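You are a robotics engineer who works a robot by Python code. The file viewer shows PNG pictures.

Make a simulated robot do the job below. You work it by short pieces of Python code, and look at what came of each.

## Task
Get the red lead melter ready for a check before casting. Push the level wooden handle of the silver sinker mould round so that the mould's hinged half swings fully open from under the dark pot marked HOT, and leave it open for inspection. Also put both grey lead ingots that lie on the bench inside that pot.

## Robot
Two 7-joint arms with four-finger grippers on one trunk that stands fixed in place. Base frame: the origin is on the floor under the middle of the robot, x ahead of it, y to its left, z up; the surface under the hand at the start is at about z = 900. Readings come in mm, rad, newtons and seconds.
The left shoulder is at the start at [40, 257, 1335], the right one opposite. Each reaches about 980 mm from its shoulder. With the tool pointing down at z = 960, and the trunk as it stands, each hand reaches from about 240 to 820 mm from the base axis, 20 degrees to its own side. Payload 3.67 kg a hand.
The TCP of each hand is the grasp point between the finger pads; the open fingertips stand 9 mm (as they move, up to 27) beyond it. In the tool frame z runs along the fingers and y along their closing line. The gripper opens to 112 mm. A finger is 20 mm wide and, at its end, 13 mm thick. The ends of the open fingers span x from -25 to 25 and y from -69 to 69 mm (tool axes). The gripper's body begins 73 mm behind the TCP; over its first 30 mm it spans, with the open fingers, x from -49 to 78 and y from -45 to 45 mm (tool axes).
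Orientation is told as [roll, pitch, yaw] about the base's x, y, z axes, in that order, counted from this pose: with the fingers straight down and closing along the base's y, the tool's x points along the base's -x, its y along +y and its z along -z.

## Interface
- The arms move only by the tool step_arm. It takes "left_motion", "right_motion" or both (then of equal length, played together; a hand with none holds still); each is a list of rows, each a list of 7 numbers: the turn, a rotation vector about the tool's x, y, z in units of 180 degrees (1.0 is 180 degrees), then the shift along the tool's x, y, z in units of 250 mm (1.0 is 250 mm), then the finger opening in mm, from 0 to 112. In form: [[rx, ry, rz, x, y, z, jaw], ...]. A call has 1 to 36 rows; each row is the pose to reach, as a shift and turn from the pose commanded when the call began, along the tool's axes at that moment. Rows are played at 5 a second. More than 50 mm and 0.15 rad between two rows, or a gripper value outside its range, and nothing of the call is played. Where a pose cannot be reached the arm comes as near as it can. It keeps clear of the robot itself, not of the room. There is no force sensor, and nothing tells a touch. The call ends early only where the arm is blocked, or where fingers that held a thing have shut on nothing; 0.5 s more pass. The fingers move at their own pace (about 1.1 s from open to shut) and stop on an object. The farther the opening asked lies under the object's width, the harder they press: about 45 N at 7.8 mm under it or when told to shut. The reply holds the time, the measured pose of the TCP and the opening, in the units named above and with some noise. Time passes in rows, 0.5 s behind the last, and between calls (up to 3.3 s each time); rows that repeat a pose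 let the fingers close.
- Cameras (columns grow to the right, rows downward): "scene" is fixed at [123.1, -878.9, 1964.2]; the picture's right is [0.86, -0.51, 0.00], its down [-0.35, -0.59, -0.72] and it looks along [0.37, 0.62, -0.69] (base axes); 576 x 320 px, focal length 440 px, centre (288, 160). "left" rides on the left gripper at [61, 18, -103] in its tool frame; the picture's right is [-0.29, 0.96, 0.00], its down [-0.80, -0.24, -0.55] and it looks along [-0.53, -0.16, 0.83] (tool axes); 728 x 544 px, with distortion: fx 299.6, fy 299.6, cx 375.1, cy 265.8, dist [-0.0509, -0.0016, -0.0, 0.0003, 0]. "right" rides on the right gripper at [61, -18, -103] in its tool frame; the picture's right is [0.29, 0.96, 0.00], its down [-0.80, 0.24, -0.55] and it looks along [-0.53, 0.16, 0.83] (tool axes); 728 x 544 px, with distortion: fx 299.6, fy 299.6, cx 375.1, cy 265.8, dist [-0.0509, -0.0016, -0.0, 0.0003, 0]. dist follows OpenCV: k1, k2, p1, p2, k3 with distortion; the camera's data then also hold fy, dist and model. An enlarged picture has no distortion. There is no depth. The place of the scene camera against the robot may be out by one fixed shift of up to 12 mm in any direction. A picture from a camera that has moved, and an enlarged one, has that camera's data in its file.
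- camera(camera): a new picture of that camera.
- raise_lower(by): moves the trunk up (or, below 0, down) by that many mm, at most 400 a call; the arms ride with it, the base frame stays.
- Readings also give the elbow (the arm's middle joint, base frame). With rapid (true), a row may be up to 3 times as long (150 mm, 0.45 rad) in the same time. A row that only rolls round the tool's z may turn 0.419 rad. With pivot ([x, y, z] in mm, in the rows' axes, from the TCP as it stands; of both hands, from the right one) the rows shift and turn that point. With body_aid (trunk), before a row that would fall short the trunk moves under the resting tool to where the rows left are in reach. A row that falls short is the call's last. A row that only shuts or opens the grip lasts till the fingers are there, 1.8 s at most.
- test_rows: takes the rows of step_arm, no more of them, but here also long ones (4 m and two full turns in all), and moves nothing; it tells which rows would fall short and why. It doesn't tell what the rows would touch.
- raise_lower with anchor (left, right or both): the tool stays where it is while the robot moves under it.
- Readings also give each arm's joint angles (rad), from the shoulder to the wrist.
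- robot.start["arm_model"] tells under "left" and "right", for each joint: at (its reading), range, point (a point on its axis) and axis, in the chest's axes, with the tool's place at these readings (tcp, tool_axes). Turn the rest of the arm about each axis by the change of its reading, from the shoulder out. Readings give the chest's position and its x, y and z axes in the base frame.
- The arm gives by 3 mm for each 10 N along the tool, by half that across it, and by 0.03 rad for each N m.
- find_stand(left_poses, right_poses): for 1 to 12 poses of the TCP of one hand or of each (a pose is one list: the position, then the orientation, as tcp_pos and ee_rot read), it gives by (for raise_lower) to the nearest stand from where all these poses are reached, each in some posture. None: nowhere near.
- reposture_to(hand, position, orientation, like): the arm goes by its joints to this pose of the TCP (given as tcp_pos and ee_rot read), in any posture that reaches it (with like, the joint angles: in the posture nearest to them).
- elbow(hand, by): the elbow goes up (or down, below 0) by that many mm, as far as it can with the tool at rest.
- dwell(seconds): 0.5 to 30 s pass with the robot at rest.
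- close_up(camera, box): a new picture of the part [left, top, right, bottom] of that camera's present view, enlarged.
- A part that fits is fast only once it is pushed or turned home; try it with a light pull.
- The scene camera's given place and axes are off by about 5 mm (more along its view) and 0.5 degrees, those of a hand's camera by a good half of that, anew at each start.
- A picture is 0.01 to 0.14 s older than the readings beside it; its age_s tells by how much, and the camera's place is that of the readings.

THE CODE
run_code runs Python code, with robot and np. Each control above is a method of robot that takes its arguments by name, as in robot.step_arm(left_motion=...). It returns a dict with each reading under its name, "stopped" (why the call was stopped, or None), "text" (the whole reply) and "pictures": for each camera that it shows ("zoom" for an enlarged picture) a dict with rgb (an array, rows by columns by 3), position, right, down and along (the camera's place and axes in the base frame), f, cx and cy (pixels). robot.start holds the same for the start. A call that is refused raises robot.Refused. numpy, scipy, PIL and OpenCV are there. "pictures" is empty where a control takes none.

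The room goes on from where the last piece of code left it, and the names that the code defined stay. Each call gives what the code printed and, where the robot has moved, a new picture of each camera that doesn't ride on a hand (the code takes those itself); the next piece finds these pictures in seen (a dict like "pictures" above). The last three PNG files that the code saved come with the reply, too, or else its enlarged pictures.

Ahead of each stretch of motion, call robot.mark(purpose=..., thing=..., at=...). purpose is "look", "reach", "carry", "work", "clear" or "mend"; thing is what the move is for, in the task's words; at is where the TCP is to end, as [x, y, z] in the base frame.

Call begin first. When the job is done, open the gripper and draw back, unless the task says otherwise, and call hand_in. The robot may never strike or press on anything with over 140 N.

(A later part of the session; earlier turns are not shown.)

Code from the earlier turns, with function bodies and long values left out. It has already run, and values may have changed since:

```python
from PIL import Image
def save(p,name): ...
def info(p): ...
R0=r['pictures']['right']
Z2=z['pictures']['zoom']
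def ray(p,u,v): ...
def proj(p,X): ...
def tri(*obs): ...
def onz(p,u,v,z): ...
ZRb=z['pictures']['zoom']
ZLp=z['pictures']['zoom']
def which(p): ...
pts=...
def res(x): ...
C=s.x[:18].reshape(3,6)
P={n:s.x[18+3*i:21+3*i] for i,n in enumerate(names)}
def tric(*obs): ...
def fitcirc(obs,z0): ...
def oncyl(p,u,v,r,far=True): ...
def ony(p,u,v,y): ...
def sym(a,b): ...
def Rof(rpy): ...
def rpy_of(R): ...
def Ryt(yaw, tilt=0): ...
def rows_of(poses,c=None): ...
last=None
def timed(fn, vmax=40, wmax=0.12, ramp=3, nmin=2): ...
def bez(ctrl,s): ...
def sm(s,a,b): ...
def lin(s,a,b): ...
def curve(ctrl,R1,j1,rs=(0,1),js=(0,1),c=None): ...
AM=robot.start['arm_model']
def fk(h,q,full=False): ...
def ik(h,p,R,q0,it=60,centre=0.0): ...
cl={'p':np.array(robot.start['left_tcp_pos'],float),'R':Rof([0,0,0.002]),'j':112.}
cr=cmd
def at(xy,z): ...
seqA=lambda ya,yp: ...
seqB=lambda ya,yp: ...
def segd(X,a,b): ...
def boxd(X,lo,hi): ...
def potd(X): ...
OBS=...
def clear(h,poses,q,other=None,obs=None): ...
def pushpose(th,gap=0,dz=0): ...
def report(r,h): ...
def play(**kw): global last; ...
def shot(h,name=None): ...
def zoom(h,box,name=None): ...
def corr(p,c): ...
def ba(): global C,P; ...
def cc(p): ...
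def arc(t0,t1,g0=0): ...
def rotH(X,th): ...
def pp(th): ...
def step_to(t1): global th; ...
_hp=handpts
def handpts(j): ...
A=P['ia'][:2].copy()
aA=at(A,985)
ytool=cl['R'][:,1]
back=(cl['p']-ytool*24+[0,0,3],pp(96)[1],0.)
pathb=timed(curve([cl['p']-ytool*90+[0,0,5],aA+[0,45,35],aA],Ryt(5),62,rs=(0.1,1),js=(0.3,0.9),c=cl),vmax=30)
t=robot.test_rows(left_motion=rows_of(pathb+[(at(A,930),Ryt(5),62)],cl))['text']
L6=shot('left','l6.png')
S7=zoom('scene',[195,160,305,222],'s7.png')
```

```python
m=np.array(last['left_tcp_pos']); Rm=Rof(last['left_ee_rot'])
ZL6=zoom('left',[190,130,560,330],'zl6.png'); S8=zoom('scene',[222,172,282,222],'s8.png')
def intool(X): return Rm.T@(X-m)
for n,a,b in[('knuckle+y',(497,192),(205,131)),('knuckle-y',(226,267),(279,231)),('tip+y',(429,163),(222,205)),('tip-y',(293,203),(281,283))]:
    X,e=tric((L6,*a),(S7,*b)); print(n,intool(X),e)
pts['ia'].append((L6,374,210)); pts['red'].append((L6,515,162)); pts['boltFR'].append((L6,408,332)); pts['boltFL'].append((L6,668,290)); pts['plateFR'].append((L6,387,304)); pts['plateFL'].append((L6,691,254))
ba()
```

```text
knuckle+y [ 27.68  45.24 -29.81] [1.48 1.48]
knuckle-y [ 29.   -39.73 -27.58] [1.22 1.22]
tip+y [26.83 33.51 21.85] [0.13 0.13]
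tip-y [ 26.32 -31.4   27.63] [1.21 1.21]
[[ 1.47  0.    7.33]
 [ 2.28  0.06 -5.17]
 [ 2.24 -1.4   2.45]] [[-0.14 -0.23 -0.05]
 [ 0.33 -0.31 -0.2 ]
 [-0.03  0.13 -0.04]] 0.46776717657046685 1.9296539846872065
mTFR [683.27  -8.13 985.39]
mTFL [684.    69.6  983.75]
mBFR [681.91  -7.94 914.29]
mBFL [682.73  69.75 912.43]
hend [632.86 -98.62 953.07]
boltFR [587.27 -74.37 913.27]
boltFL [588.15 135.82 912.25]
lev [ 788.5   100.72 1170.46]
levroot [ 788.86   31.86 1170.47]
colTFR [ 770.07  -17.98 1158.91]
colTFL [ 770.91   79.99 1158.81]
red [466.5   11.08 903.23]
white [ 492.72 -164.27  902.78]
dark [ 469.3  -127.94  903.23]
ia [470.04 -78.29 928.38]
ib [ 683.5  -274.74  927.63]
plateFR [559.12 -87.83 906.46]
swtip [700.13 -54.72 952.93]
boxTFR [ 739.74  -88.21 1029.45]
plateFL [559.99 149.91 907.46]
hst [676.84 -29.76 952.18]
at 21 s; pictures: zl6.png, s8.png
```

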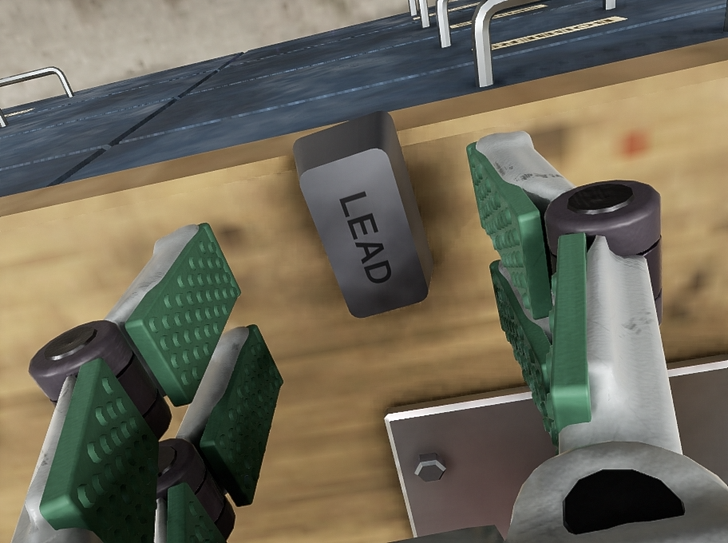

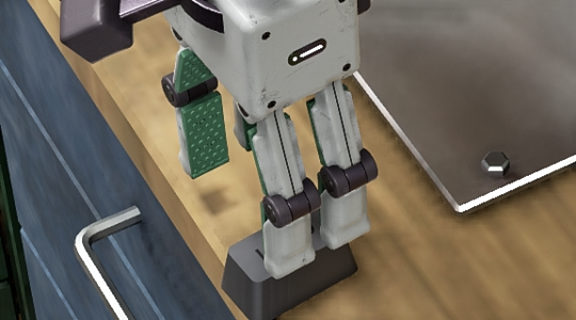

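```python
gA=np.array([470.8,-78.0,937.0])
pg=timed(curve([gA],Ryt(5),52,c=cl),vmax=20,ramp=2)
play(left=pg+[(gA,Ryt(5),20.)])
L7=shot('left','l7.png'); S9=zoom('scene',[204,176,300,230],'s9.png')
```

```text
left stopped None t 22.7 meas [471.2 -77.5 938.8] err [0.4 0.5 1.8] rot err mrad [ 3.33 -3.73 -3.26] grip 30.8 elbow [391.6, 287.3, 1314.0] q [1.543, 0.171, -1.951, 1.614, 1.517, -1.187, 1.546] chest [5.9, -1.5, 1333.8]
at 23 s; pictures: scene, l7.png, s9.png
```

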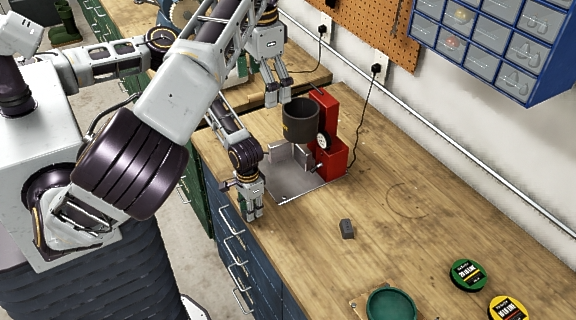

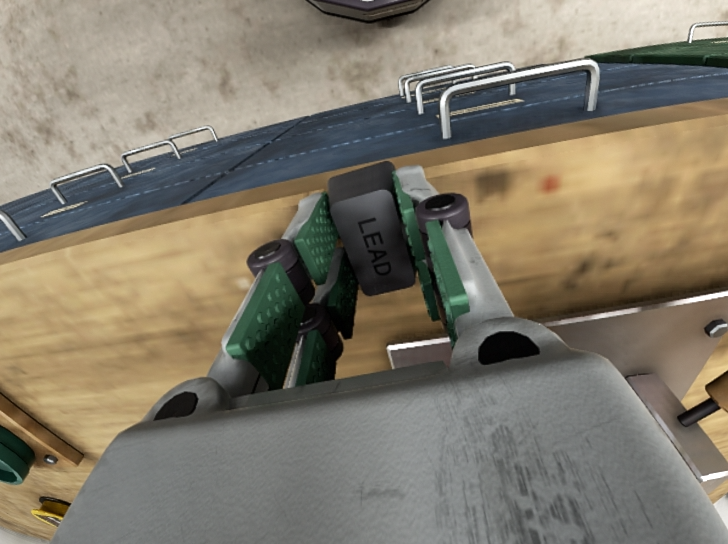

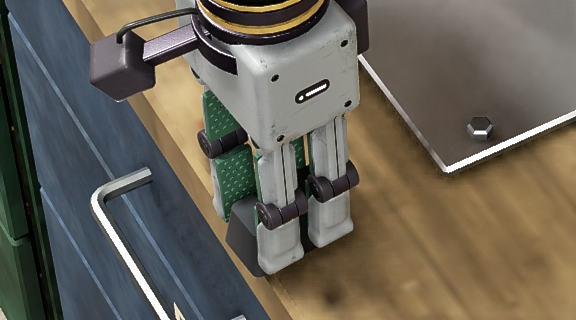

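```python
def handpts(j):
    pts=[]; yk=j/2+12; zk=-82+np.sqrt(57**2-(yk-28)**2)
    for sx in(-26.5,0,26.5):
        for sy in(-1,1):
            for z in np.linspace(zk+12,zk+52,5): pts.append((sx,sy*(j/2+13),z))
            for a in np.linspace(-1.5,1.5,5): pts.append((sx,sy*(yk+10*np.cos(a)),zk+10*np.sin(a)))
    for x in np.linspace(-49,78,7):
        for y in np.linspace(-45,45,5):
            for z in(-73,-100,-130,-160): pts.append((x,y,z))
    if 15<j<35: pts+=[(x,y,38) for x in(-30,0,30) for y in(-17,17)]
    return np.array(pts)
ci=fitcirc([(ZLp,u,v) for u,v in[(90,235),(130,141),(222,92),(340,96),(440,141),(495,250),(450,340),(310,397),(190,370),(110,300)]]+[(Z2,u,v) for u,v in[(146,165),(245,106),(345,165),(243,227),(180,214),(310,213),(310,119)]],1130)
co=fitcirc([(ZLp,u,v) for u,v in[(68,235),(115,129),(255,68),(405,94),(490,163),(519,250),(470,350),(310,412),(178,384)]]+[(Z2,u,v) for u,v in[(135,165),(245,99),(357,165),(243,235)]],1130)
print(ci,co); pot=(ci[0][:2]+co[0][:2])/2
top=at(pot,1210)
pc=timed(curve([gA+[0,0,130],(560,-45,1250),top+[-45,-18,55],top],Ryt(5),20,c=cl),vmax=36,ramp=4)
print(len(pc)); print(np.array([p[0] for p in pc]))
clear('left',[(p,R,31) for p,R,j in pc],last['left_joint angles'],('right',AM['right']['at']))
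t=robot.test_rows(left_motion=rows_of(pc+[(at(pot,1088),Ryt(5),20)],cl))['text']; print(t); assert 'every row' in t
assert min(potd(p+handpts(31)@R.T).min() for p,R,j in pc)>20
robot.mark(purpose='carry',thing='grey lead ingot into the pot marked HOT',at=[float(pot[0]),float(pot[1]),1093.])
play(left=pc)
L8=shot('left','l8.png'); S10=zoom('scene',[240,60,360,135],'s10.png'); R8=zoom('right',[400,245,530,360],'r8.png')
```

```text
(array([ 708.42,   30.77, 1150.94,   51.57]), np.float64(1.2282419740091086)) (array([ 709.01,   30.88, 1150.53,   57.47]), np.float64(0.6683530169679059))
17
[[ 470.87  -77.97  942.93]
 [ 471.57  -77.71  957.31]
 [ 474.05  -76.76  980.02]
 [ 479.78  -74.51 1010.75]
 [ 488.58  -70.94 1043.26]
 [ 499.82  -66.26 1074.88]
 [ 513.35  -60.46 1105.39]
 [ 529.19  -53.51 1134.51]
 [ 547.41  -45.3  1161.86]
 [ 568.19  -35.73 1186.83]
 [ 591.76  -24.62 1208.45]
 [ 618.3   -11.88 1225.09]
 [ 647.59    2.35 1234.05]
 [ 675.6    15.88 1232.16]
 [ 694.57   24.73 1223.16]
 [ 704.93   29.27 1214.28]
 [ 708.72   30.82 1210.  ]]
{'pot': (30, 16, 'hand'), 'lever': (42, 16, 'hand'), 'col': (38, 16, 'hand'), 'box': (150, 16, 'hand'), 'dial': (105, 16, 'hand'), 'switch': (189, 4, 'hand'), 'bench': (8, 0, 'hand'), 'plate': (61, 0, 'hand'), 'other': (80, 8, 'arm')}
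every row is in reach
left stopped None t 27.3 meas [ 706.4   30.9 1210.5] err [-2.32  0.08  0.5 ] rot err mrad [ 1.17 -1.91 -0.27] grip 30.8 elbow [383.4, 278.8, 1407.4] q [1.792, 0.157, -1.709, 0.911, 1.801, -1.62, 0.831] chest [7.1, -1.2, 1334.8]
at 27 s; pictures: scene, l8.png, s10.png, r8.png
```

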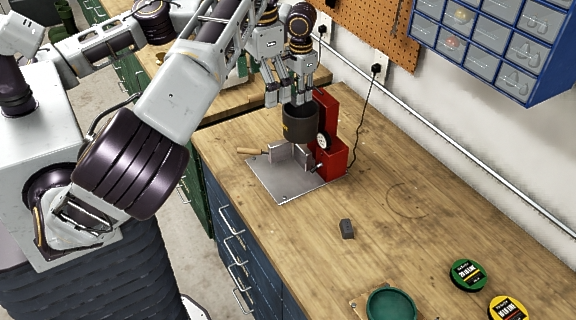

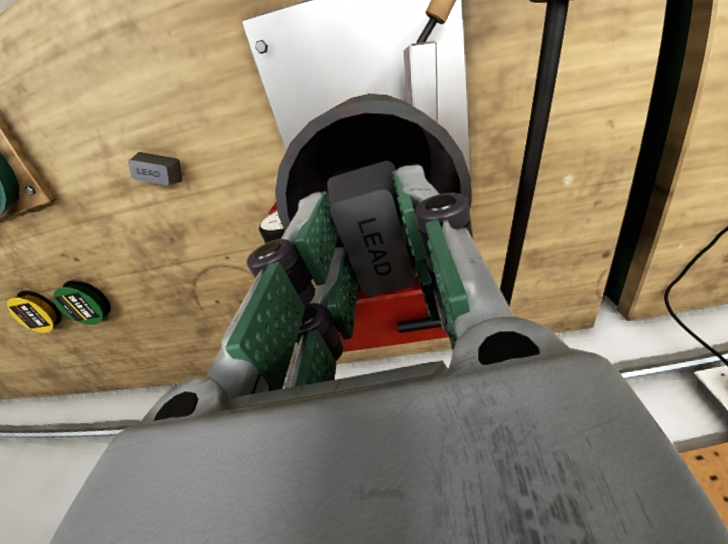

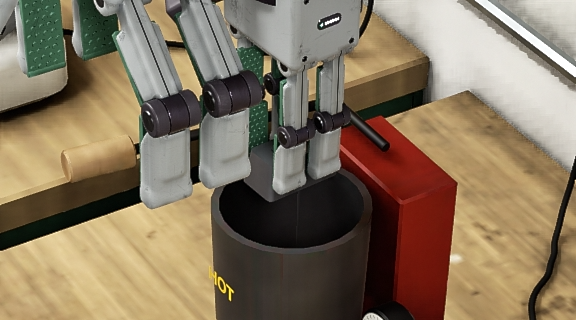

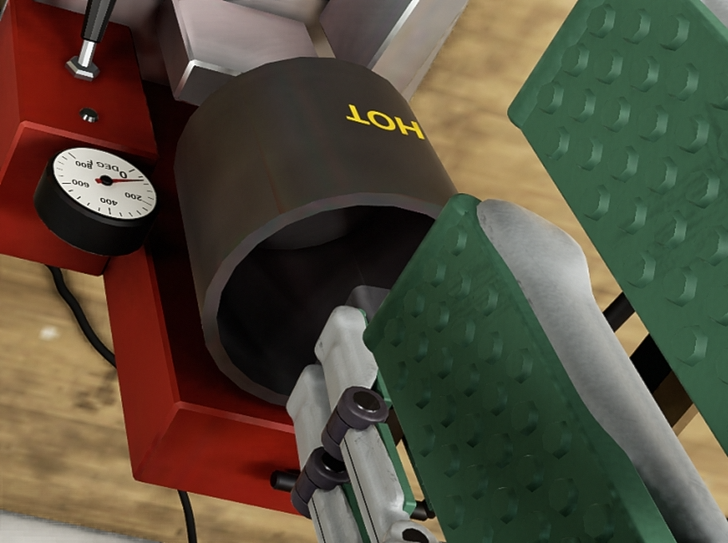

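```python
from PIL import ImageDraw
ZL8=zoom('left',[235,85,495,285]); S11=zoom('scene',[260,72,356,126])
m=np.array(last['left_tcp_pos']); Rm=Rof(last['left_ee_rot'])
def overlay(p,name,circles=(),points=(),gamma=0.7):
    im=Image.fromarray((255*(np.asarray(p['rgb'])/255.)**gamma).astype(np.uint8)); d=ImageDraw.Draw(im)
    for (x,y,z,r) in circles:
        a=np.linspace(0,2*np.pi,90); uv=proj(cc(p),np.stack([x+r*np.cos(a),y+r*np.sin(a),z+0*a],1))
        for u,v in uv: d.point((u,v),fill=(0,255,255)); d.point((u+1,v),fill=(0,255,255))
    for X in points:
        u,v=proj(cc(p),X); d.line((u-3,v,u+3,v),fill=(255,255,0)); d.line((u,v-3,u,v+3),fill=(255,255,0))
    im.save(name)
kp=[m+Rm@np.array(t) for t in[(27,27,-25.5),(27,-27,-25.5),(25,15.4,27),(25,-15.4,27)]]
cs=[(pot[0],pot[1],1150.7,51.6),(pot[0],pot[1],1150.7,57.5)]
overlay(ZL8,'zl8.png',cs,kp); overlay(S11,'s11.png',cs,kp); overlay(R8,'r8.png',cs+[(pot[0],pot[1],1055,51.6)],kp)
```

```text
at 27 s; pictures: zl8.png, s11.png, r8.png
```

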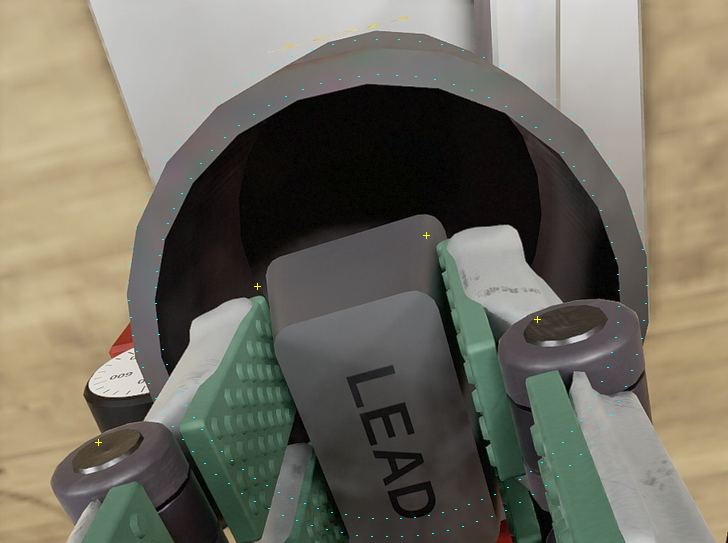

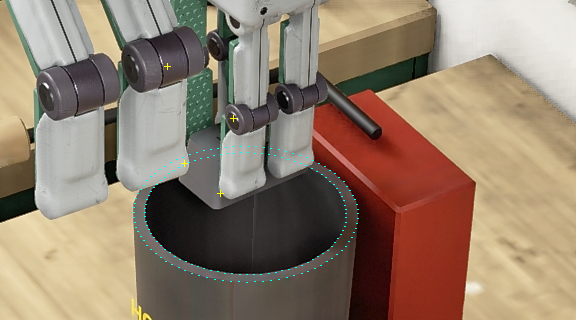

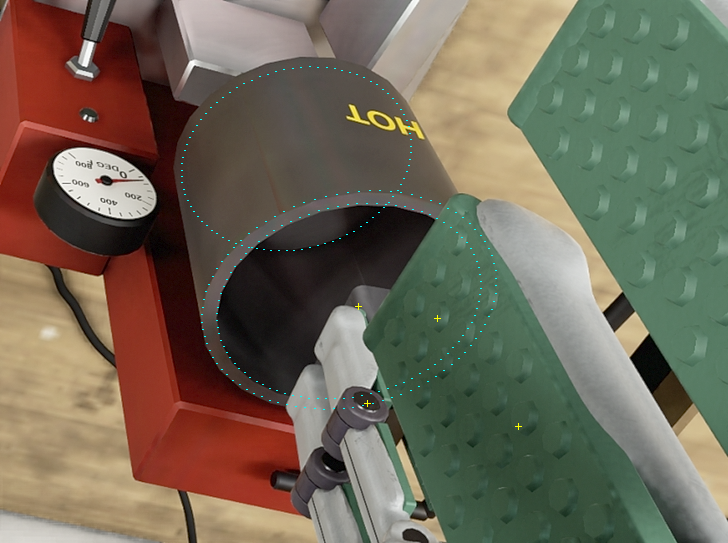

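```python
aim=np.array([710.4,30.2])
pd=timed(curve([at(aim,1180),at(aim,1138)],Ryt(5),20,c=cl),vmax=20,ramp=2)
play(left=pd)
ZL9=zoom('left',[175,85,555,370]); S12=zoom('scene',[260,78,356,132]); R9=zoom('right',[400,255,520,345])
m=np.array(last['left_tcp_pos']); Rm=Rof(last['left_ee_rot'])
kp=[m+Rm@np.array(t) for t in[(27,28,-25.5),(27,-28,-25.5),(25,15.4,27),(25,-15.4,27)]]
overlay(ZL9,'zl9.png',cs,kp); overlay(S12,'s12.png',cs,kp); overlay(R9,'r9.png',cs,kp)
```

```text
left stopped None t 28.8 meas [ 708.4   30.3 1139. ] err [-2.   0.1  1. ] rot err mrad [ 1.17 -1.91 -0.27] grip 30.8 elbow [387.1, 281.2, 1376.9] q [1.707, 0.169, -1.747, 0.948, 1.763, -1.52, 0.848] chest [7.2, -1.2, 1334.9]
at 29 s; pictures: scene, zl9.png, s12.png, r9.png
```

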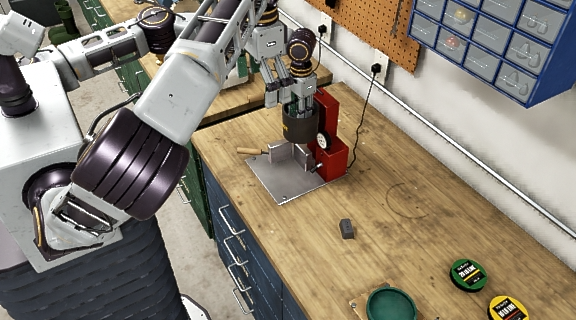

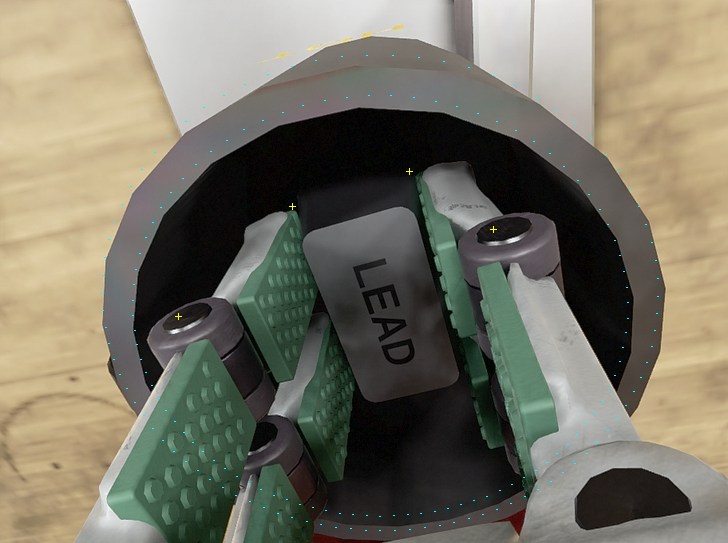

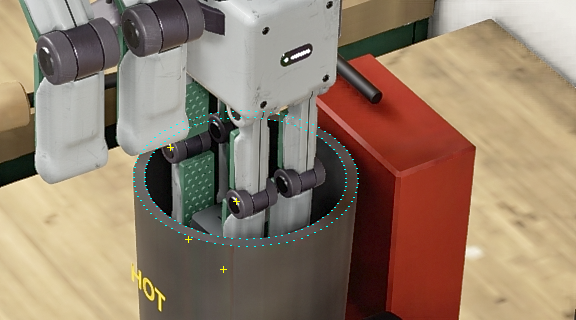

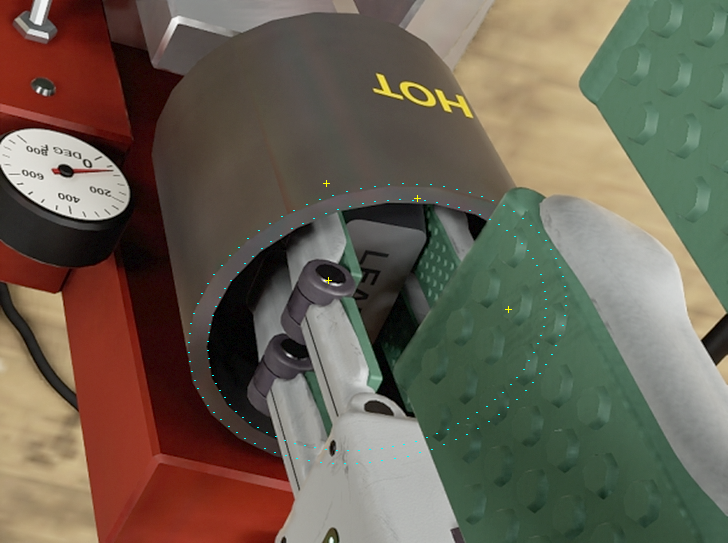

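```python
low=at(aim,1092.0)
pd=timed(curve([low],Ryt(5),20,c=cl),vmax=13,ramp=2)
play(left=pd)
L10=shot('left'); overlay(L10,'l10.png',gamma=0.6)
robot.mark(purpose='clear',thing='grey lead ingot in the pot',at=[520.,260.,1300.])
play(left=[(low,Ryt(5),36.)])
L11=shot('left'); overlay(L11,'l11.png',gamma=0.6); S13=zoom('scene',[260,78,356,132],'s13.png')
```

```text
left stopped None t 30.3 meas [ 708.6   29.7 1093.4] err [-1.8 -0.5  1.4] rot err mrad [-0.74 -3.08 -0.27] grip 30.8 elbow [391.9, 282.7, 1355.0] q [1.641, 0.164, -1.754, 0.942, 1.723, -1.468, 0.85] chest [7.2, -1.2, 1334.9]
left stopped None t 30.8 meas [ 708.4   29.6 1093.1] err [-2.  -0.6  1.1] rot err mrad [ 1.17 -1.91 -0.27] grip 36.4 elbow [391.9, 281.5, 1351.2] q [1.639, 0.162, -1.754, 0.935, 1.723, -1.47, 0.846] chest [6.2, -1.8, 1334.0]
at 31 s; pictures: scene, l10.png, l11.png, s13.png
```

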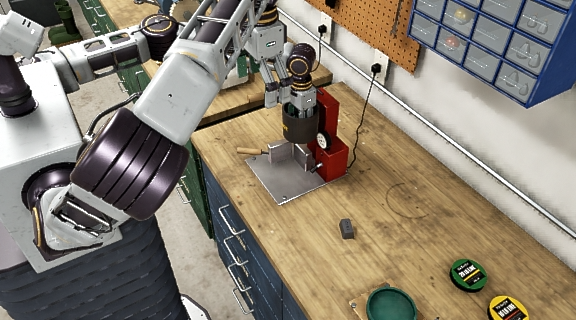

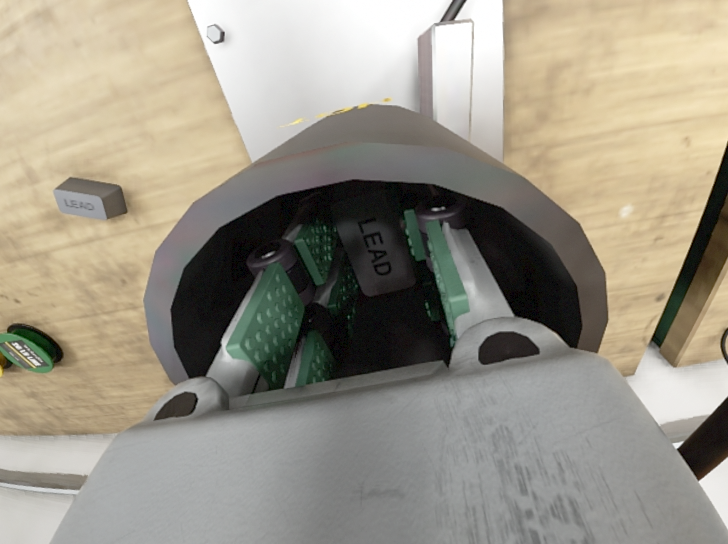

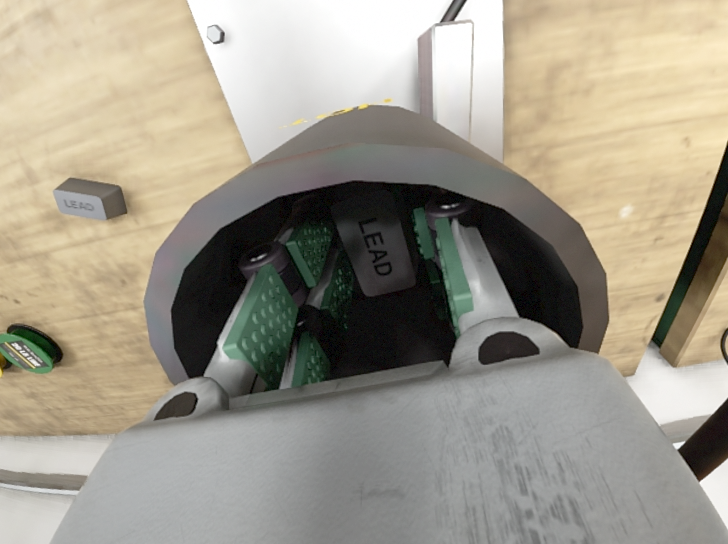

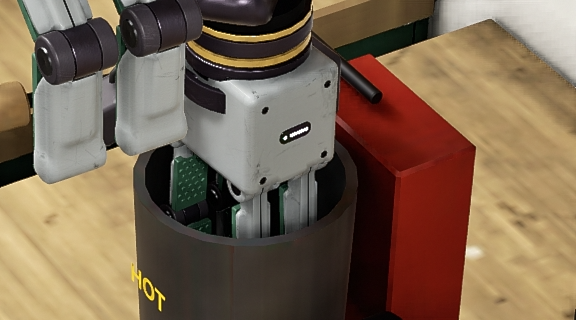

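```python
park=np.array([555.,190,1335]); up=at(aim,1190)
c2=curve([at(aim,1290),park],Ryt(-30),112,rs=(0.15,1),js=(0.2,0.9),c={'p':up,'R':Ryt(5),'j':36.})
pu=[(at(aim,z),Ryt(5),36.) for z in(1098,1112,1132,1158,1190)]
ss=np.linspace(0,1,201); Ls=np.concatenate([[0],np.cumsum(np.linalg.norm(np.diff([c2(s)[0] for s in ss],axis=0),axis=1))])
w=np.array([36,40,42,42,42,40,32,20,8.]); pu+=[c2(float(np.interp(x,Ls,ss))) for x in np.cumsum(w)/w.sum()*Ls[-1]]
print(Ls[-1],w.sum())
clear('left',pu,last['left_joint angles'],('right',AM['right']['at']))
t=robot.test_rows(left_motion=rows_of(pu,cl))['text']; print(t); assert 'every row' in t
robot.mark(purpose='clear',thing='grey lead ingot in the pot',at=[float(x) for x in park])
play(left=pu)
L12=shot('left'); overlay(L12,'l12.png',gamma=0.7); R12=zoom('right',[400,255,520,345]); overlay(R12,'r12.png',gamma=0.6)
B=P['ib'][:2].copy()
zb=P['ib'][2]; cb_=np.array([onz(cc(ZRb),u,v,zb) for u,v in[(320,226),(432,308),(393,360),(281,277)]]); d=(cb_[1]-cb_[0])+(cb_[2]-cb_[3]); yB=np.degrees(np.arctan2(d[1],d[0])); print(B,yB)
q0=np.array(last['right_joint angles'])
for yaw,ql in((yB-180,[1.4,0.62,-1.6,1.1,-1.68,1.41,-0.66]),(yB,[1.2,0.59,-1.19,1.1,1.17,-1.47,-0.7])):
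    q1,e=ik('right',at(B,1030),Ryt(yaw),ql); print(yaw,q1,e)
    for s in np.linspace(0,1,9):
        p,R,pt,_=fk('right',q0+(q1-q0)*s,True); print('  ',p,R[:,2],pt[3])
```

```text
285.52299909232835 302.0
{'pot': (2, 0, 'hand'), 'lever': (19, 0, 'hand'), 'col': (18, 0, 'hand'), 'box': (50, 0, 'hand'), 'dial': (32, 0, 'hand'), 'switch': (111, 0, 'hand'), 'bench': (174, 0, 'hand'), 'plate': (169, 0, 'hand'), 'other': (208, 6, 'hand')}
every row is in reach
left stopped None t 34.6 meas [ 553.8  189.9 1334.9] err [-1.2 -0.1 -0.1] rot err mrad [-3.47  2.    1.6 ] grip 112.0 elbow [291.5, 477.9, 1447.5] q [1.983, 0.766, -1.566, 1.642, 1.895, -1.831, 0.398] chest [5.4, -0.1, 1334.5]
[ 683.5  -274.74] 66.57526254620686
-113.42473745379314 [ 1.44  0.69 -1.57  1.25 -1.64  1.46 -0.61] 8.933463635539231e-05
   [ 453.96 -216.91 1461.62] [ 0.  0. -1.] [ 152.29 -466.17 1595.18]
   [ 476.45 -374.27 1470.98] [ 0.13  0.1  -0.99] [  92.33 -526.86 1555.16]
   [ 474.5  -506.57 1425.33] [ 0.22  0.2  -0.96] [  54.47 -572.94 1490.19]
   [ 478.22 -582.69 1332.38] [ 0.24  0.3  -0.92] [  47.52 -600.75 1412.82]
   [ 504.29 -589.18 1221.28] [ 0.2   0.39 -0.9 ] [  73.54 -608.22 1338.67]
   [ 549.34 -534.02 1123.82] [ 0.11  0.44 -0.89] [ 127.2  -595.19 1282.6 ]
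   [ 598.88 -442.56 1058.46] [ 0.01  0.4  -0.91] [ 197.17 -563.35 1255.26]
   [ 642.7  -347.17 1027.97] [-0.05  0.25 -0.97] [ 269.12 -515.91 1260.78]
   [ 683.47 -274.73 1029.99] [ 0.  0. -1.] [ 329.17 -456.94 1296.52]
66.57526254620686 [ 1.2   0.66 -1.17  1.25  1.24 -1.63 -0.64] 7.566190612434651e-05
   [ 453.96 -216.91 1461.62] [ 0.  0. -1.] [ 152.29 -466.17 1595.18]
   [ 513.28 -263.46 1520.83] [ 0.3   0.56 -0.77] [  98.02 -527.15 1553.41]
   [ 571.97 -374.32 1596.31] [ 0.64  0.73 -0.23] [  62.84 -573.16 1488.78]
   [ 618.85 -540.95 1609.15] [0.87 0.44 0.24] [  54.5  -600.82 1411.61]
   [ 666.76 -684.13 1509.75] [ 0.96 -0.04  0.29] [  75.55 -608.06 1334.88]
   [ 723.93 -714.66 1330.15] [ 0.95 -0.31 -0.06] [ 122.68 -594.46 1271.51]
   [ 765.03 -610.07 1155.09] [ 0.81 -0.24 -0.54] [ 187.43 -561.21 1231.67]
   [ 752.52 -432.76 1050.42] [ 0.47 -0.04 -0.88] [ 258.06 -511.02 1220.79]
   [ 683.48 -274.73 1030.  ] [-0.  0. -1.] [ 322.07 -447.68 1238.64]
at 35 s; pictures: scene, l12.png, r12.png
```

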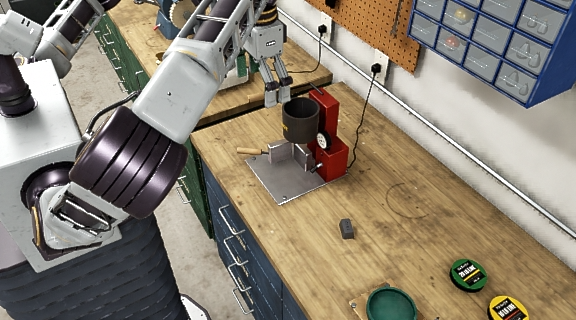

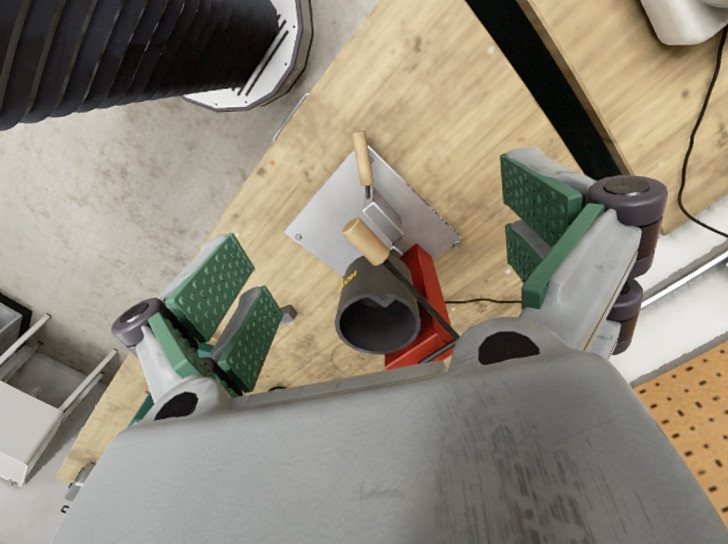

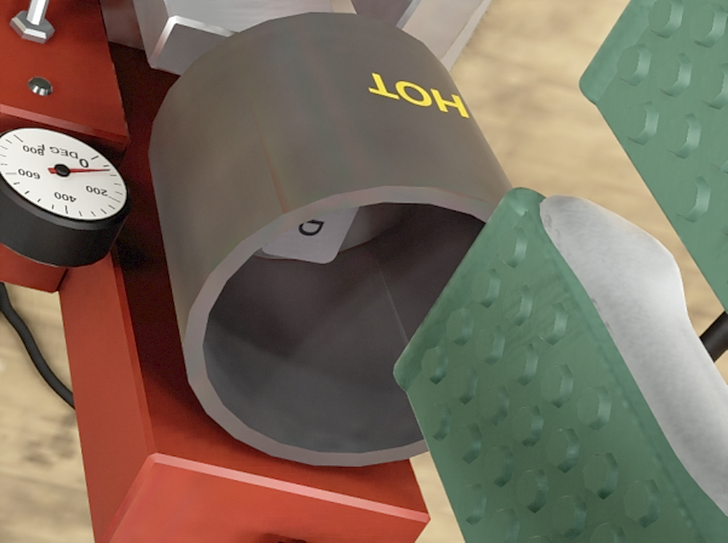

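```python
print('bowl',onz(cc(R0),190,135,940),'machine',onz(cc(R0),105,105,1000))
RB=Ryt(yB-180); aB=at(B,1020)
robot.mark(purpose='reach',thing='grey lead ingot right of the melter',at=[float(B[0]),float(B[1]),937.])
try:
    r=robot.reposture_to(hand='right',position=[float(x) for x in aB],orientation=[float(x) for x in rpy_of(RB)],like=[1.44,0.69,-1.57,1.25,-1.64,1.46,-0.61]); last=r
    cr.update(p=aB.copy(),R=RB,j=112.); report(r,'right'); print(r['text'])
    R13=shot('right','r13.png'); print(proj(cc(R13),P['ib']),proj(cc(R13),cb_))
    print(robot.test_rows(right_motion=rows_of([(at(B,937),RB,52),(at(B,1150),RB,20),(at(pot,1230),Ryt(-85),20),(at(pot,1115),Ryt(-85),20)],cr))['text'])
except robot.Refused as e: print('refused',e)
```

```text
bowl [ 603.2  -553.17  940.  ] machine [ 570.6  -673.17 1000.  ]
right stopped None t 43.1 meas [ 683.1 -273.4 1019.3] err [-0.4   1.34 -0.7 ] rot err mrad [ 2.75 -1.19  2.64] grip 111.9 elbow [324.3, -462.2, 1296.8] q [1.438, 0.71, -1.581, 1.276, -1.642, 1.44, -0.592] chest [6.8, 0.3, 1334.5]
time: 43.1
left_tcp_pos: [554.8, 190.3, 1334.0]
left_ee_rot: [-0.004, 0.0, -0.522]
left_grip_width: 112.0
left_joint angles: [1.986, 0.768, -1.566, 1.648, 1.899, -1.833, 0.403]
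left_elbow: [291.8, 480.3, 1445.6]
right_tcp_pos: [683.1, -273.4, 1019.3]
right_ee_rot: [0.0, 0.003, -1.977]
right_grip_width: 111.9
right_joint angles: [1.438, 0.71, -1.581, 1.276, -1.642, 1.44, -0.592]
right_elbow: [324.3, -462.2, 1296.8]
trunk travel left (down, up): [-455.0, 59.0]
chest position: [6.8, 0.3, 1334.5]
chest axes: [[1.0, 0.0, -0.0053], [0.0, 1.0, 0.0002], [0.0053, -0.0002, 1.0]]
[371.85 184.27] [[343.8  212.77]
 [362.7  138.66]
 [405.4  150.25]
 [379.77 222.64]]
every row is in reach
at 43 s; pictures: scene, r13.png
```

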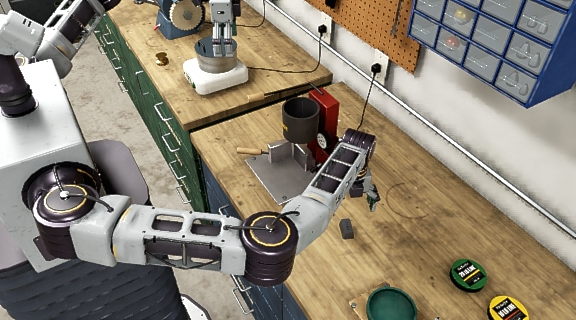

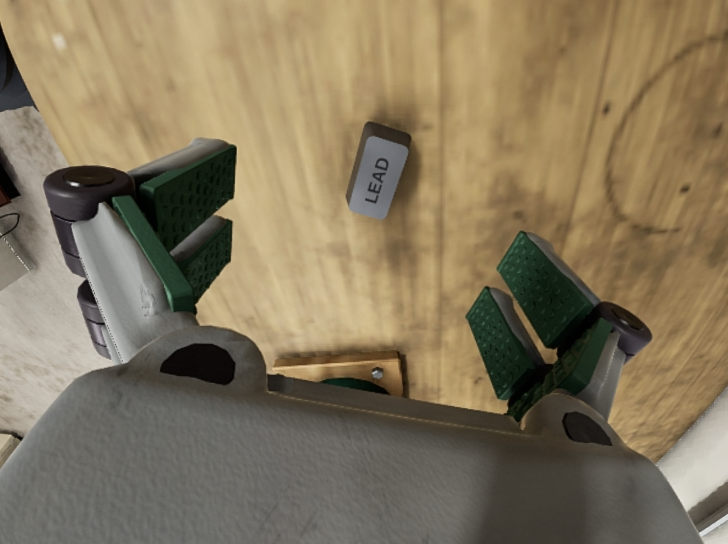

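```python
print(proj(cc(R13),P['white']))
Cold=C.copy(); Pold=dict(P)
ZR13=zoom('right',[318,126,438,216],'zr13.png')
print(onz(cc(R13),377,181,P['ib'][2]),onz(R13,377,181,P['ib'][2]))
m=np.array(last['right_tcp_pos']); Rm=Rof(last['right_ee_rot'])
for t_ in[(25,-56,9),(25,56,9),(27,-68.5,-43),(27,68.5,-43)]: print(t_,proj(cc(R13),m+Rm@t_),proj(R13,m+Rm@t_))
pts['ib'].append((R13,377,181)); pts['white'].append((R13,58,41))
ba()
```

```text
[54.03 45.64]
[ 687.13 -272.98  927.63] [ 684.44 -273.27  927.63]
(25, -56, 9) [238.31 147.  ] [248.14 146.08]
(25, 56, 9) [516.17 227.7 ] [519.4  225.19]
(27, -68.5, -43) [ 85.93 178.8 ] [106.73 175.54]
(27, 68.5, -43) [629.24 317.13] [630.68 310.85]
[[ 3.3   0.58  6.59]
 [ 1.88  0.53 -5.03]
 [ 0.03  0.67  3.01]] [[-0.11 -0.3  -0.18]
 [ 0.35 -0.25 -0.27]
 [ 0.08  0.33 -0.17]] 0.48540764172660406 1.9415179241166527
mTFR [683.63  -8.05 985.56]
mTFL [684.17  69.68 984.02]
mBFR [682.19  -7.83 914.55]
mBFL [682.83  69.86 912.73]
hend [633.36 -98.62 953.24]
boltFR [587.65 -74.55 913.53]
boltFL [588.16 135.57 912.43]
lev [ 788.41  100.95 1170.89]
levroot [ 788.98   32.14 1170.8 ]
colTFR [ 770.44  -17.76 1159.13]
colTFL [ 770.91   80.21 1159.21]
red [466.75  10.62 903.46]
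white [ 493.63 -164.62  902.2 ]
dark [ 469.99 -128.41  903.01]
ia [470.6  -78.7  928.11]
ib [ 685.07 -274.65  927.1 ]
plateFR [559.54 -88.07 906.76]
swtip [700.61 -54.59 953.09]
boxTFR [ 740.33  -88.03 1029.61]
plateFL [559.95 149.58 907.67]
hst [677.25 -29.68 952.36]
at 43 s; pictures: zr13.png
```

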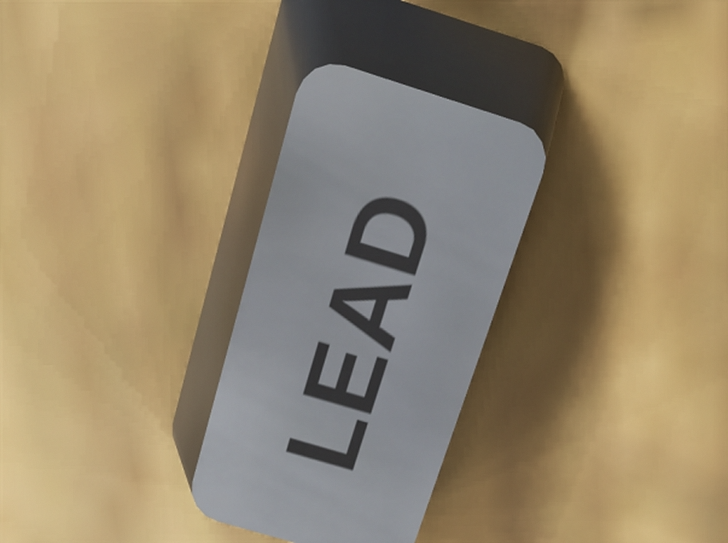

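```python
gB=np.array([686.0,-274.8,937.5])
pg=timed(curve([at(gB,980),gB],RB,52,js=(0,0.85),c=cr),vmax=22,ramp=2)
play(right=pg+[(gB,RB,20.)])
R14=shot('right','r14.png'); S14=zoom('scene',[299,192,395,246],'s14.png')
```

```text
right stopped None t 45.3 meas [ 686.2 -276.7  937.7] err [ 0.2 -1.9  0.2] rot err mrad [-0.65  3.55  1.63] grip 31.1 elbow [331.3, -444.3, 1263.4] q [1.333, 0.648, -1.609, 1.161, -1.677, 1.328, -0.632] chest [6.9, 0.4, 1334.5]
at 45 s; pictures: scene, r14.png, s14.png
```

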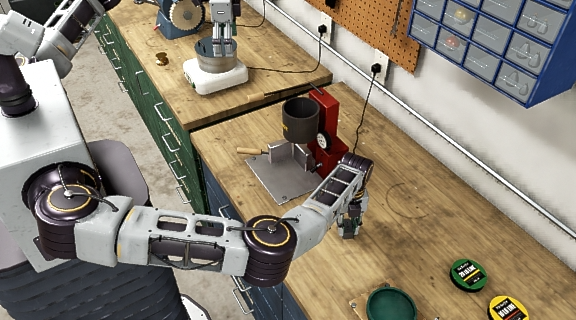

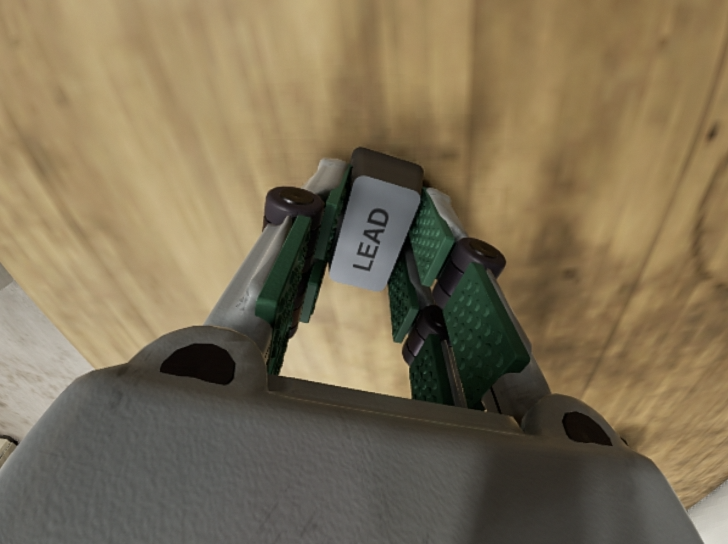

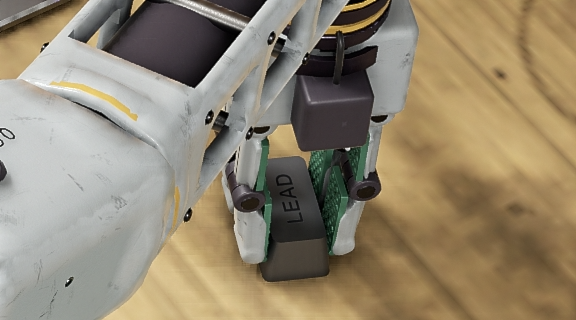

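```python
RP=Ryt(-95); pot=np.array([709.0,31.0]); top=at(pot,1205)
pc=timed(curve([gB+[0,0,140],(685,-200,1260),top+[-5,-45,60],top],RP,20,rs=(0.15,0.95),c=cr),vmax=36,ramp=4)
print(len(pc))
clear('right',[(p,R,31) for p,R,j in pc],last['right_joint angles'],('left',last['left_joint angles']))
clear('right',[(p,R,31) for p,R,j in pc]+[(at(pot,1116),RP,31)],last['right_joint angles'],('left',last['left_joint angles']))
t=robot.test_rows(right_motion=rows_of(pc+[(at(pot,1115),RP,20)],cr))['text']; print(t); assert 'every row' in t
assert min(min(OBS[n](p+handpts(31)@R.T).min() for n in('pot','dial','box','col','lever')) for p,R,j in pc)>18
robot.mark(purpose='carry',thing='second grey lead ingot into the pot marked HOT',at=[float(pot[0]),float(pot[1]),1118.])
play(right=pc)
ZR15=zoom('right',[235,75,525,300]); S15=zoom('scene',[260,72,356,126]); L15=zoom('left',[315,265,445,365])
m=np.array(last['right_tcp_pos']); Rm=Rof(last['right_ee_rot'])
cs=[(pot[0],pot[1],1151,51.6),(pot[0],pot[1],1151,57.5)]
kp=[m+Rm@np.array(t) for t in[(27,28,-25.5),(27,-28,-25.5),(-27,28,-25.5),(-27,-28,-25.5),(25,15.4,27),(25,-15.4,27)]]
overlay(ZR15,'zr15.png',cs,kp); overlay(S15,'s15.png',cs,kp); overlay(L15,'l15.png',cs,kp)
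```

```text
18
{'pot': (26, 17, 'hand'), 'lever': (42, 17, 'hand'), 'col': (41, 17, 'hand'), 'box': (112, 1, 'hand'), 'dial': (95, 17, 'hand'), 'switch': (140, 0, 'hand'), 'bench': (9, 0, 'hand'), 'plate': (148, 0, 'hand'), 'other': (97, 17, 'arm')}
{'pot': (6, 18, 'hand'), 'lever': (17, 18, 'hand'), 'col': (26, 18, 'hand'), 'box': (59, 18, 'hand'), 'dial': (36, 18, 'hand'), 'switch': (118, 18, 'hand'), 'bench': (9, 0, 'hand'), 'plate': (148, 0, 'hand'), 'other': (97, 17, 'arm')}
every row is in reach
right stopped None t 50.1 meas [ 711.    29.7 1203.9] err [ 2.  -1.3 -1.1] rot err mrad [-3.72  3.34 -3.94] grip 31.1 elbow [387.7, -212.1, 1377.1] q [1.684, -0.028, -1.497, 0.707, -1.555, 1.702, -0.738] chest [8.3, 1.6, 1336.3]
at 50 s; pictures: scene, zr15.png, s15.png, l15.png
```

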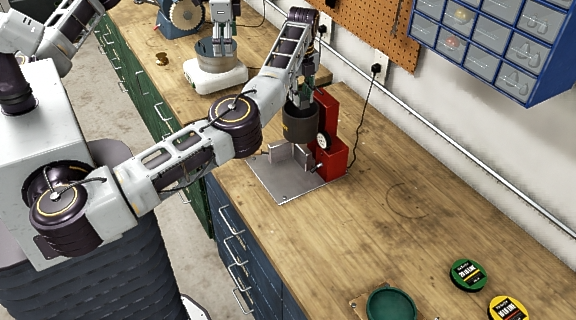

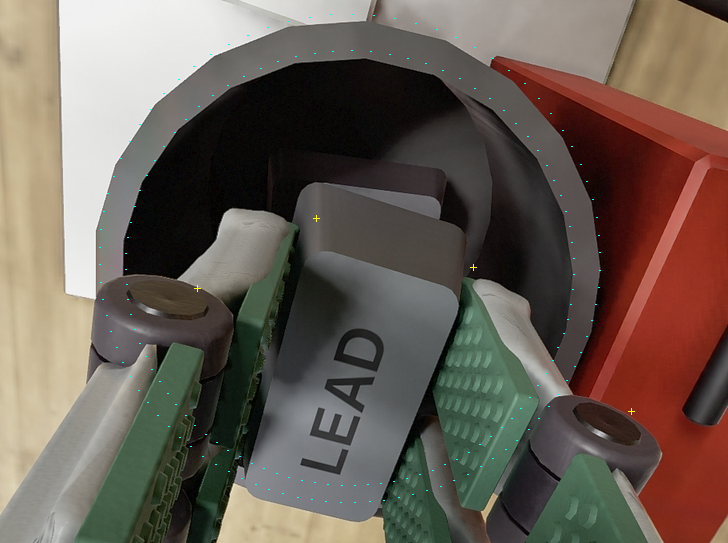

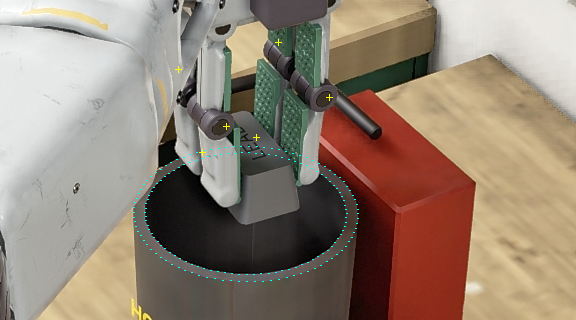

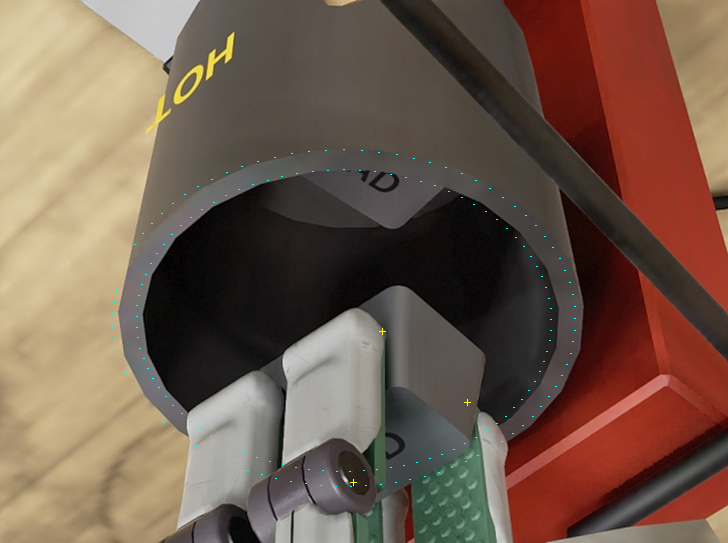

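```python
aim2=np.array([709.3,31.8]); low=at(aim2,1118.5)
pd=timed(curve([at(aim2,1185),low],RP,20,c=cr),vmax=17,ramp=3)
play(right=pd)
R16=shot('right'); overlay(R16,'r16.png',gamma=0.7)
e=np.array(last['right_tcp_pos'])-cr['p']
if abs(e[2])<3.5 and not last['stopped']:
    robot.mark(purpose='clear',thing='second grey lead ingot in the pot',at=[570.,-160.,1290.])
    play(right=[(low,RP,36.5)])
R17=shot('right'); overlay(R17,'r17.png',gamma=0.7); S17=zoom('scene',[260,78,356,132],'s17.png')
```

```text
right stopped None t 52.0 meas [ 708.5   31.8 1120.2] err [-0.8  0.   1.7] rot err mrad [-0.91  1.08  4.06] grip 31.1 elbow [391.0, -224.7, 1339.7] q [1.573, 0.0, -1.541, 0.766, -1.592, 1.588, -0.721] chest [8.1, 2.0, 1336.3]
right stopped None t 53.5 meas [ 710.    31.9 1118.4] err [ 0.7  0.1 -0.1] rot err mrad [-0.74  3.07  4.06] grip 36.6 elbow [390.6, -222.1, 1336.1] q [1.571, -0.009, -1.543, 0.75, -1.592, 1.588, -0.728] chest [7.8, 1.8, 1336.3]
at 54 s; pictures: scene, r16.png, r17.png, s17.png
```

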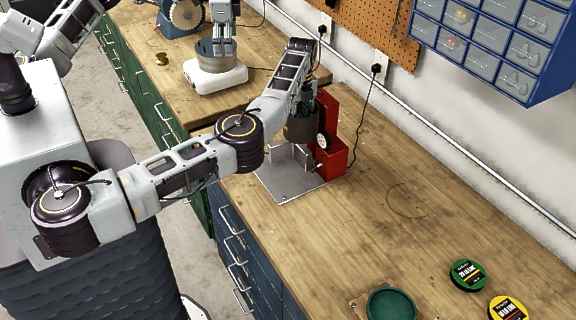

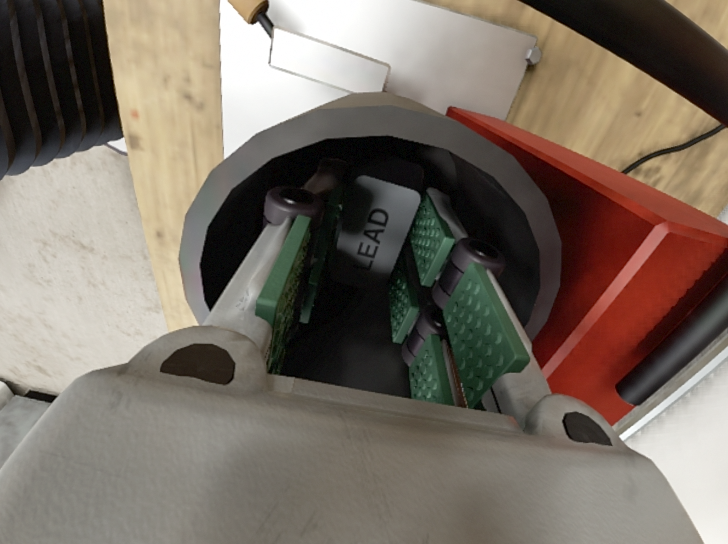

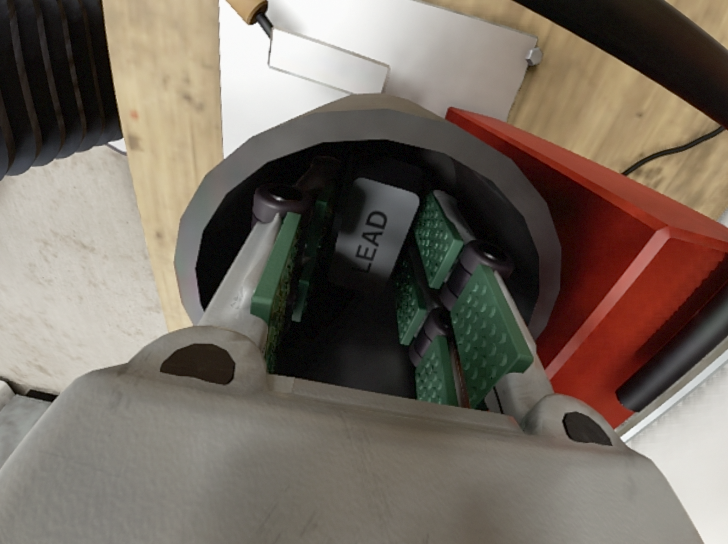

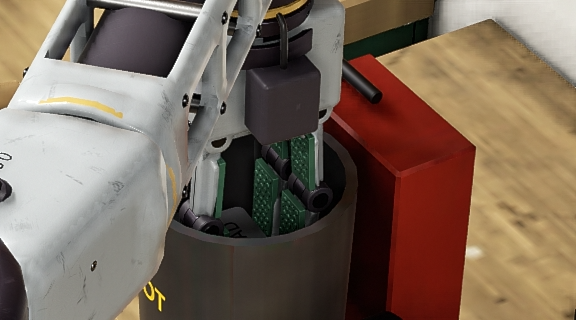

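```python
park2=np.array([600.,-130,1275]); up=at(aim2,1190)
c2=curve([at(aim2,1265),park2],RP,112,js=(0.2,0.9),c={'p':up,'R':RP,'j':36.5})
pu=[(at(aim2,z),RP,36.5) for z in(1125,1140,1162,1190)]
ss=np.linspace(0,1,201); Ls=np.concatenate([[0],np.cumsum(np.linalg.norm(np.diff([c2(s)[0] for s in ss],axis=0),axis=1))])
w=np.array([33,38,40,40,38,30,19,8.]); pu+=[c2(float(np.interp(x,Ls,ss))) for x in np.cumsum(w)/w.sum()*Ls[-1]]
clear('right',pu,last['right_joint angles'],('left',last['left_joint angles']))
t=robot.test_rows(right_motion=rows_of(pu,cr))['text']; print(t); assert 'every row' in t
robot.mark(purpose='clear',thing='second grey lead ingot in the pot',at=[float(x) for x in park2])
play(right=pu)
L18=zoom('left',[260,120,500,380]); 
kp=[rotH(P['hend'],95),rotH(P['mTFR'],95),(584,126,1170)]
overlay(L18,'l18.png',points=kp); R18=shot('right','r18.png'); S18=zoom('scene',[220,80,380,200],'s18.png')
```

```text
{'pot': (4, 0, 'hand'), 'lever': (26, 0, 'hand'), 'col': (23, 0, 'hand'), 'box': (76, 0, 'hand'), 'dial': (43, 0, 'hand'), 'switch': (135, 0, 'hand'), 'bench': (201, 0, 'hand'), 'plate': (196, 0, 'hand'), 'other': (94, 5, 'hand')}
every row is in reach
right stopped None t 57.0 meas [ 598.9 -129.2 1274.8] err [-1.1  0.8 -0.2] rot err mrad [-3.07 -0.74  4.06] grip 111.8 elbow [345.7, -425.9, 1391.8] q [1.733, 0.592, -1.403, 1.522, -1.449, 1.833, -0.529] chest [7.4, -0.7, 1335.8]
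at 57 s; pictures: scene, l18.png, r18.png, s18.png
```

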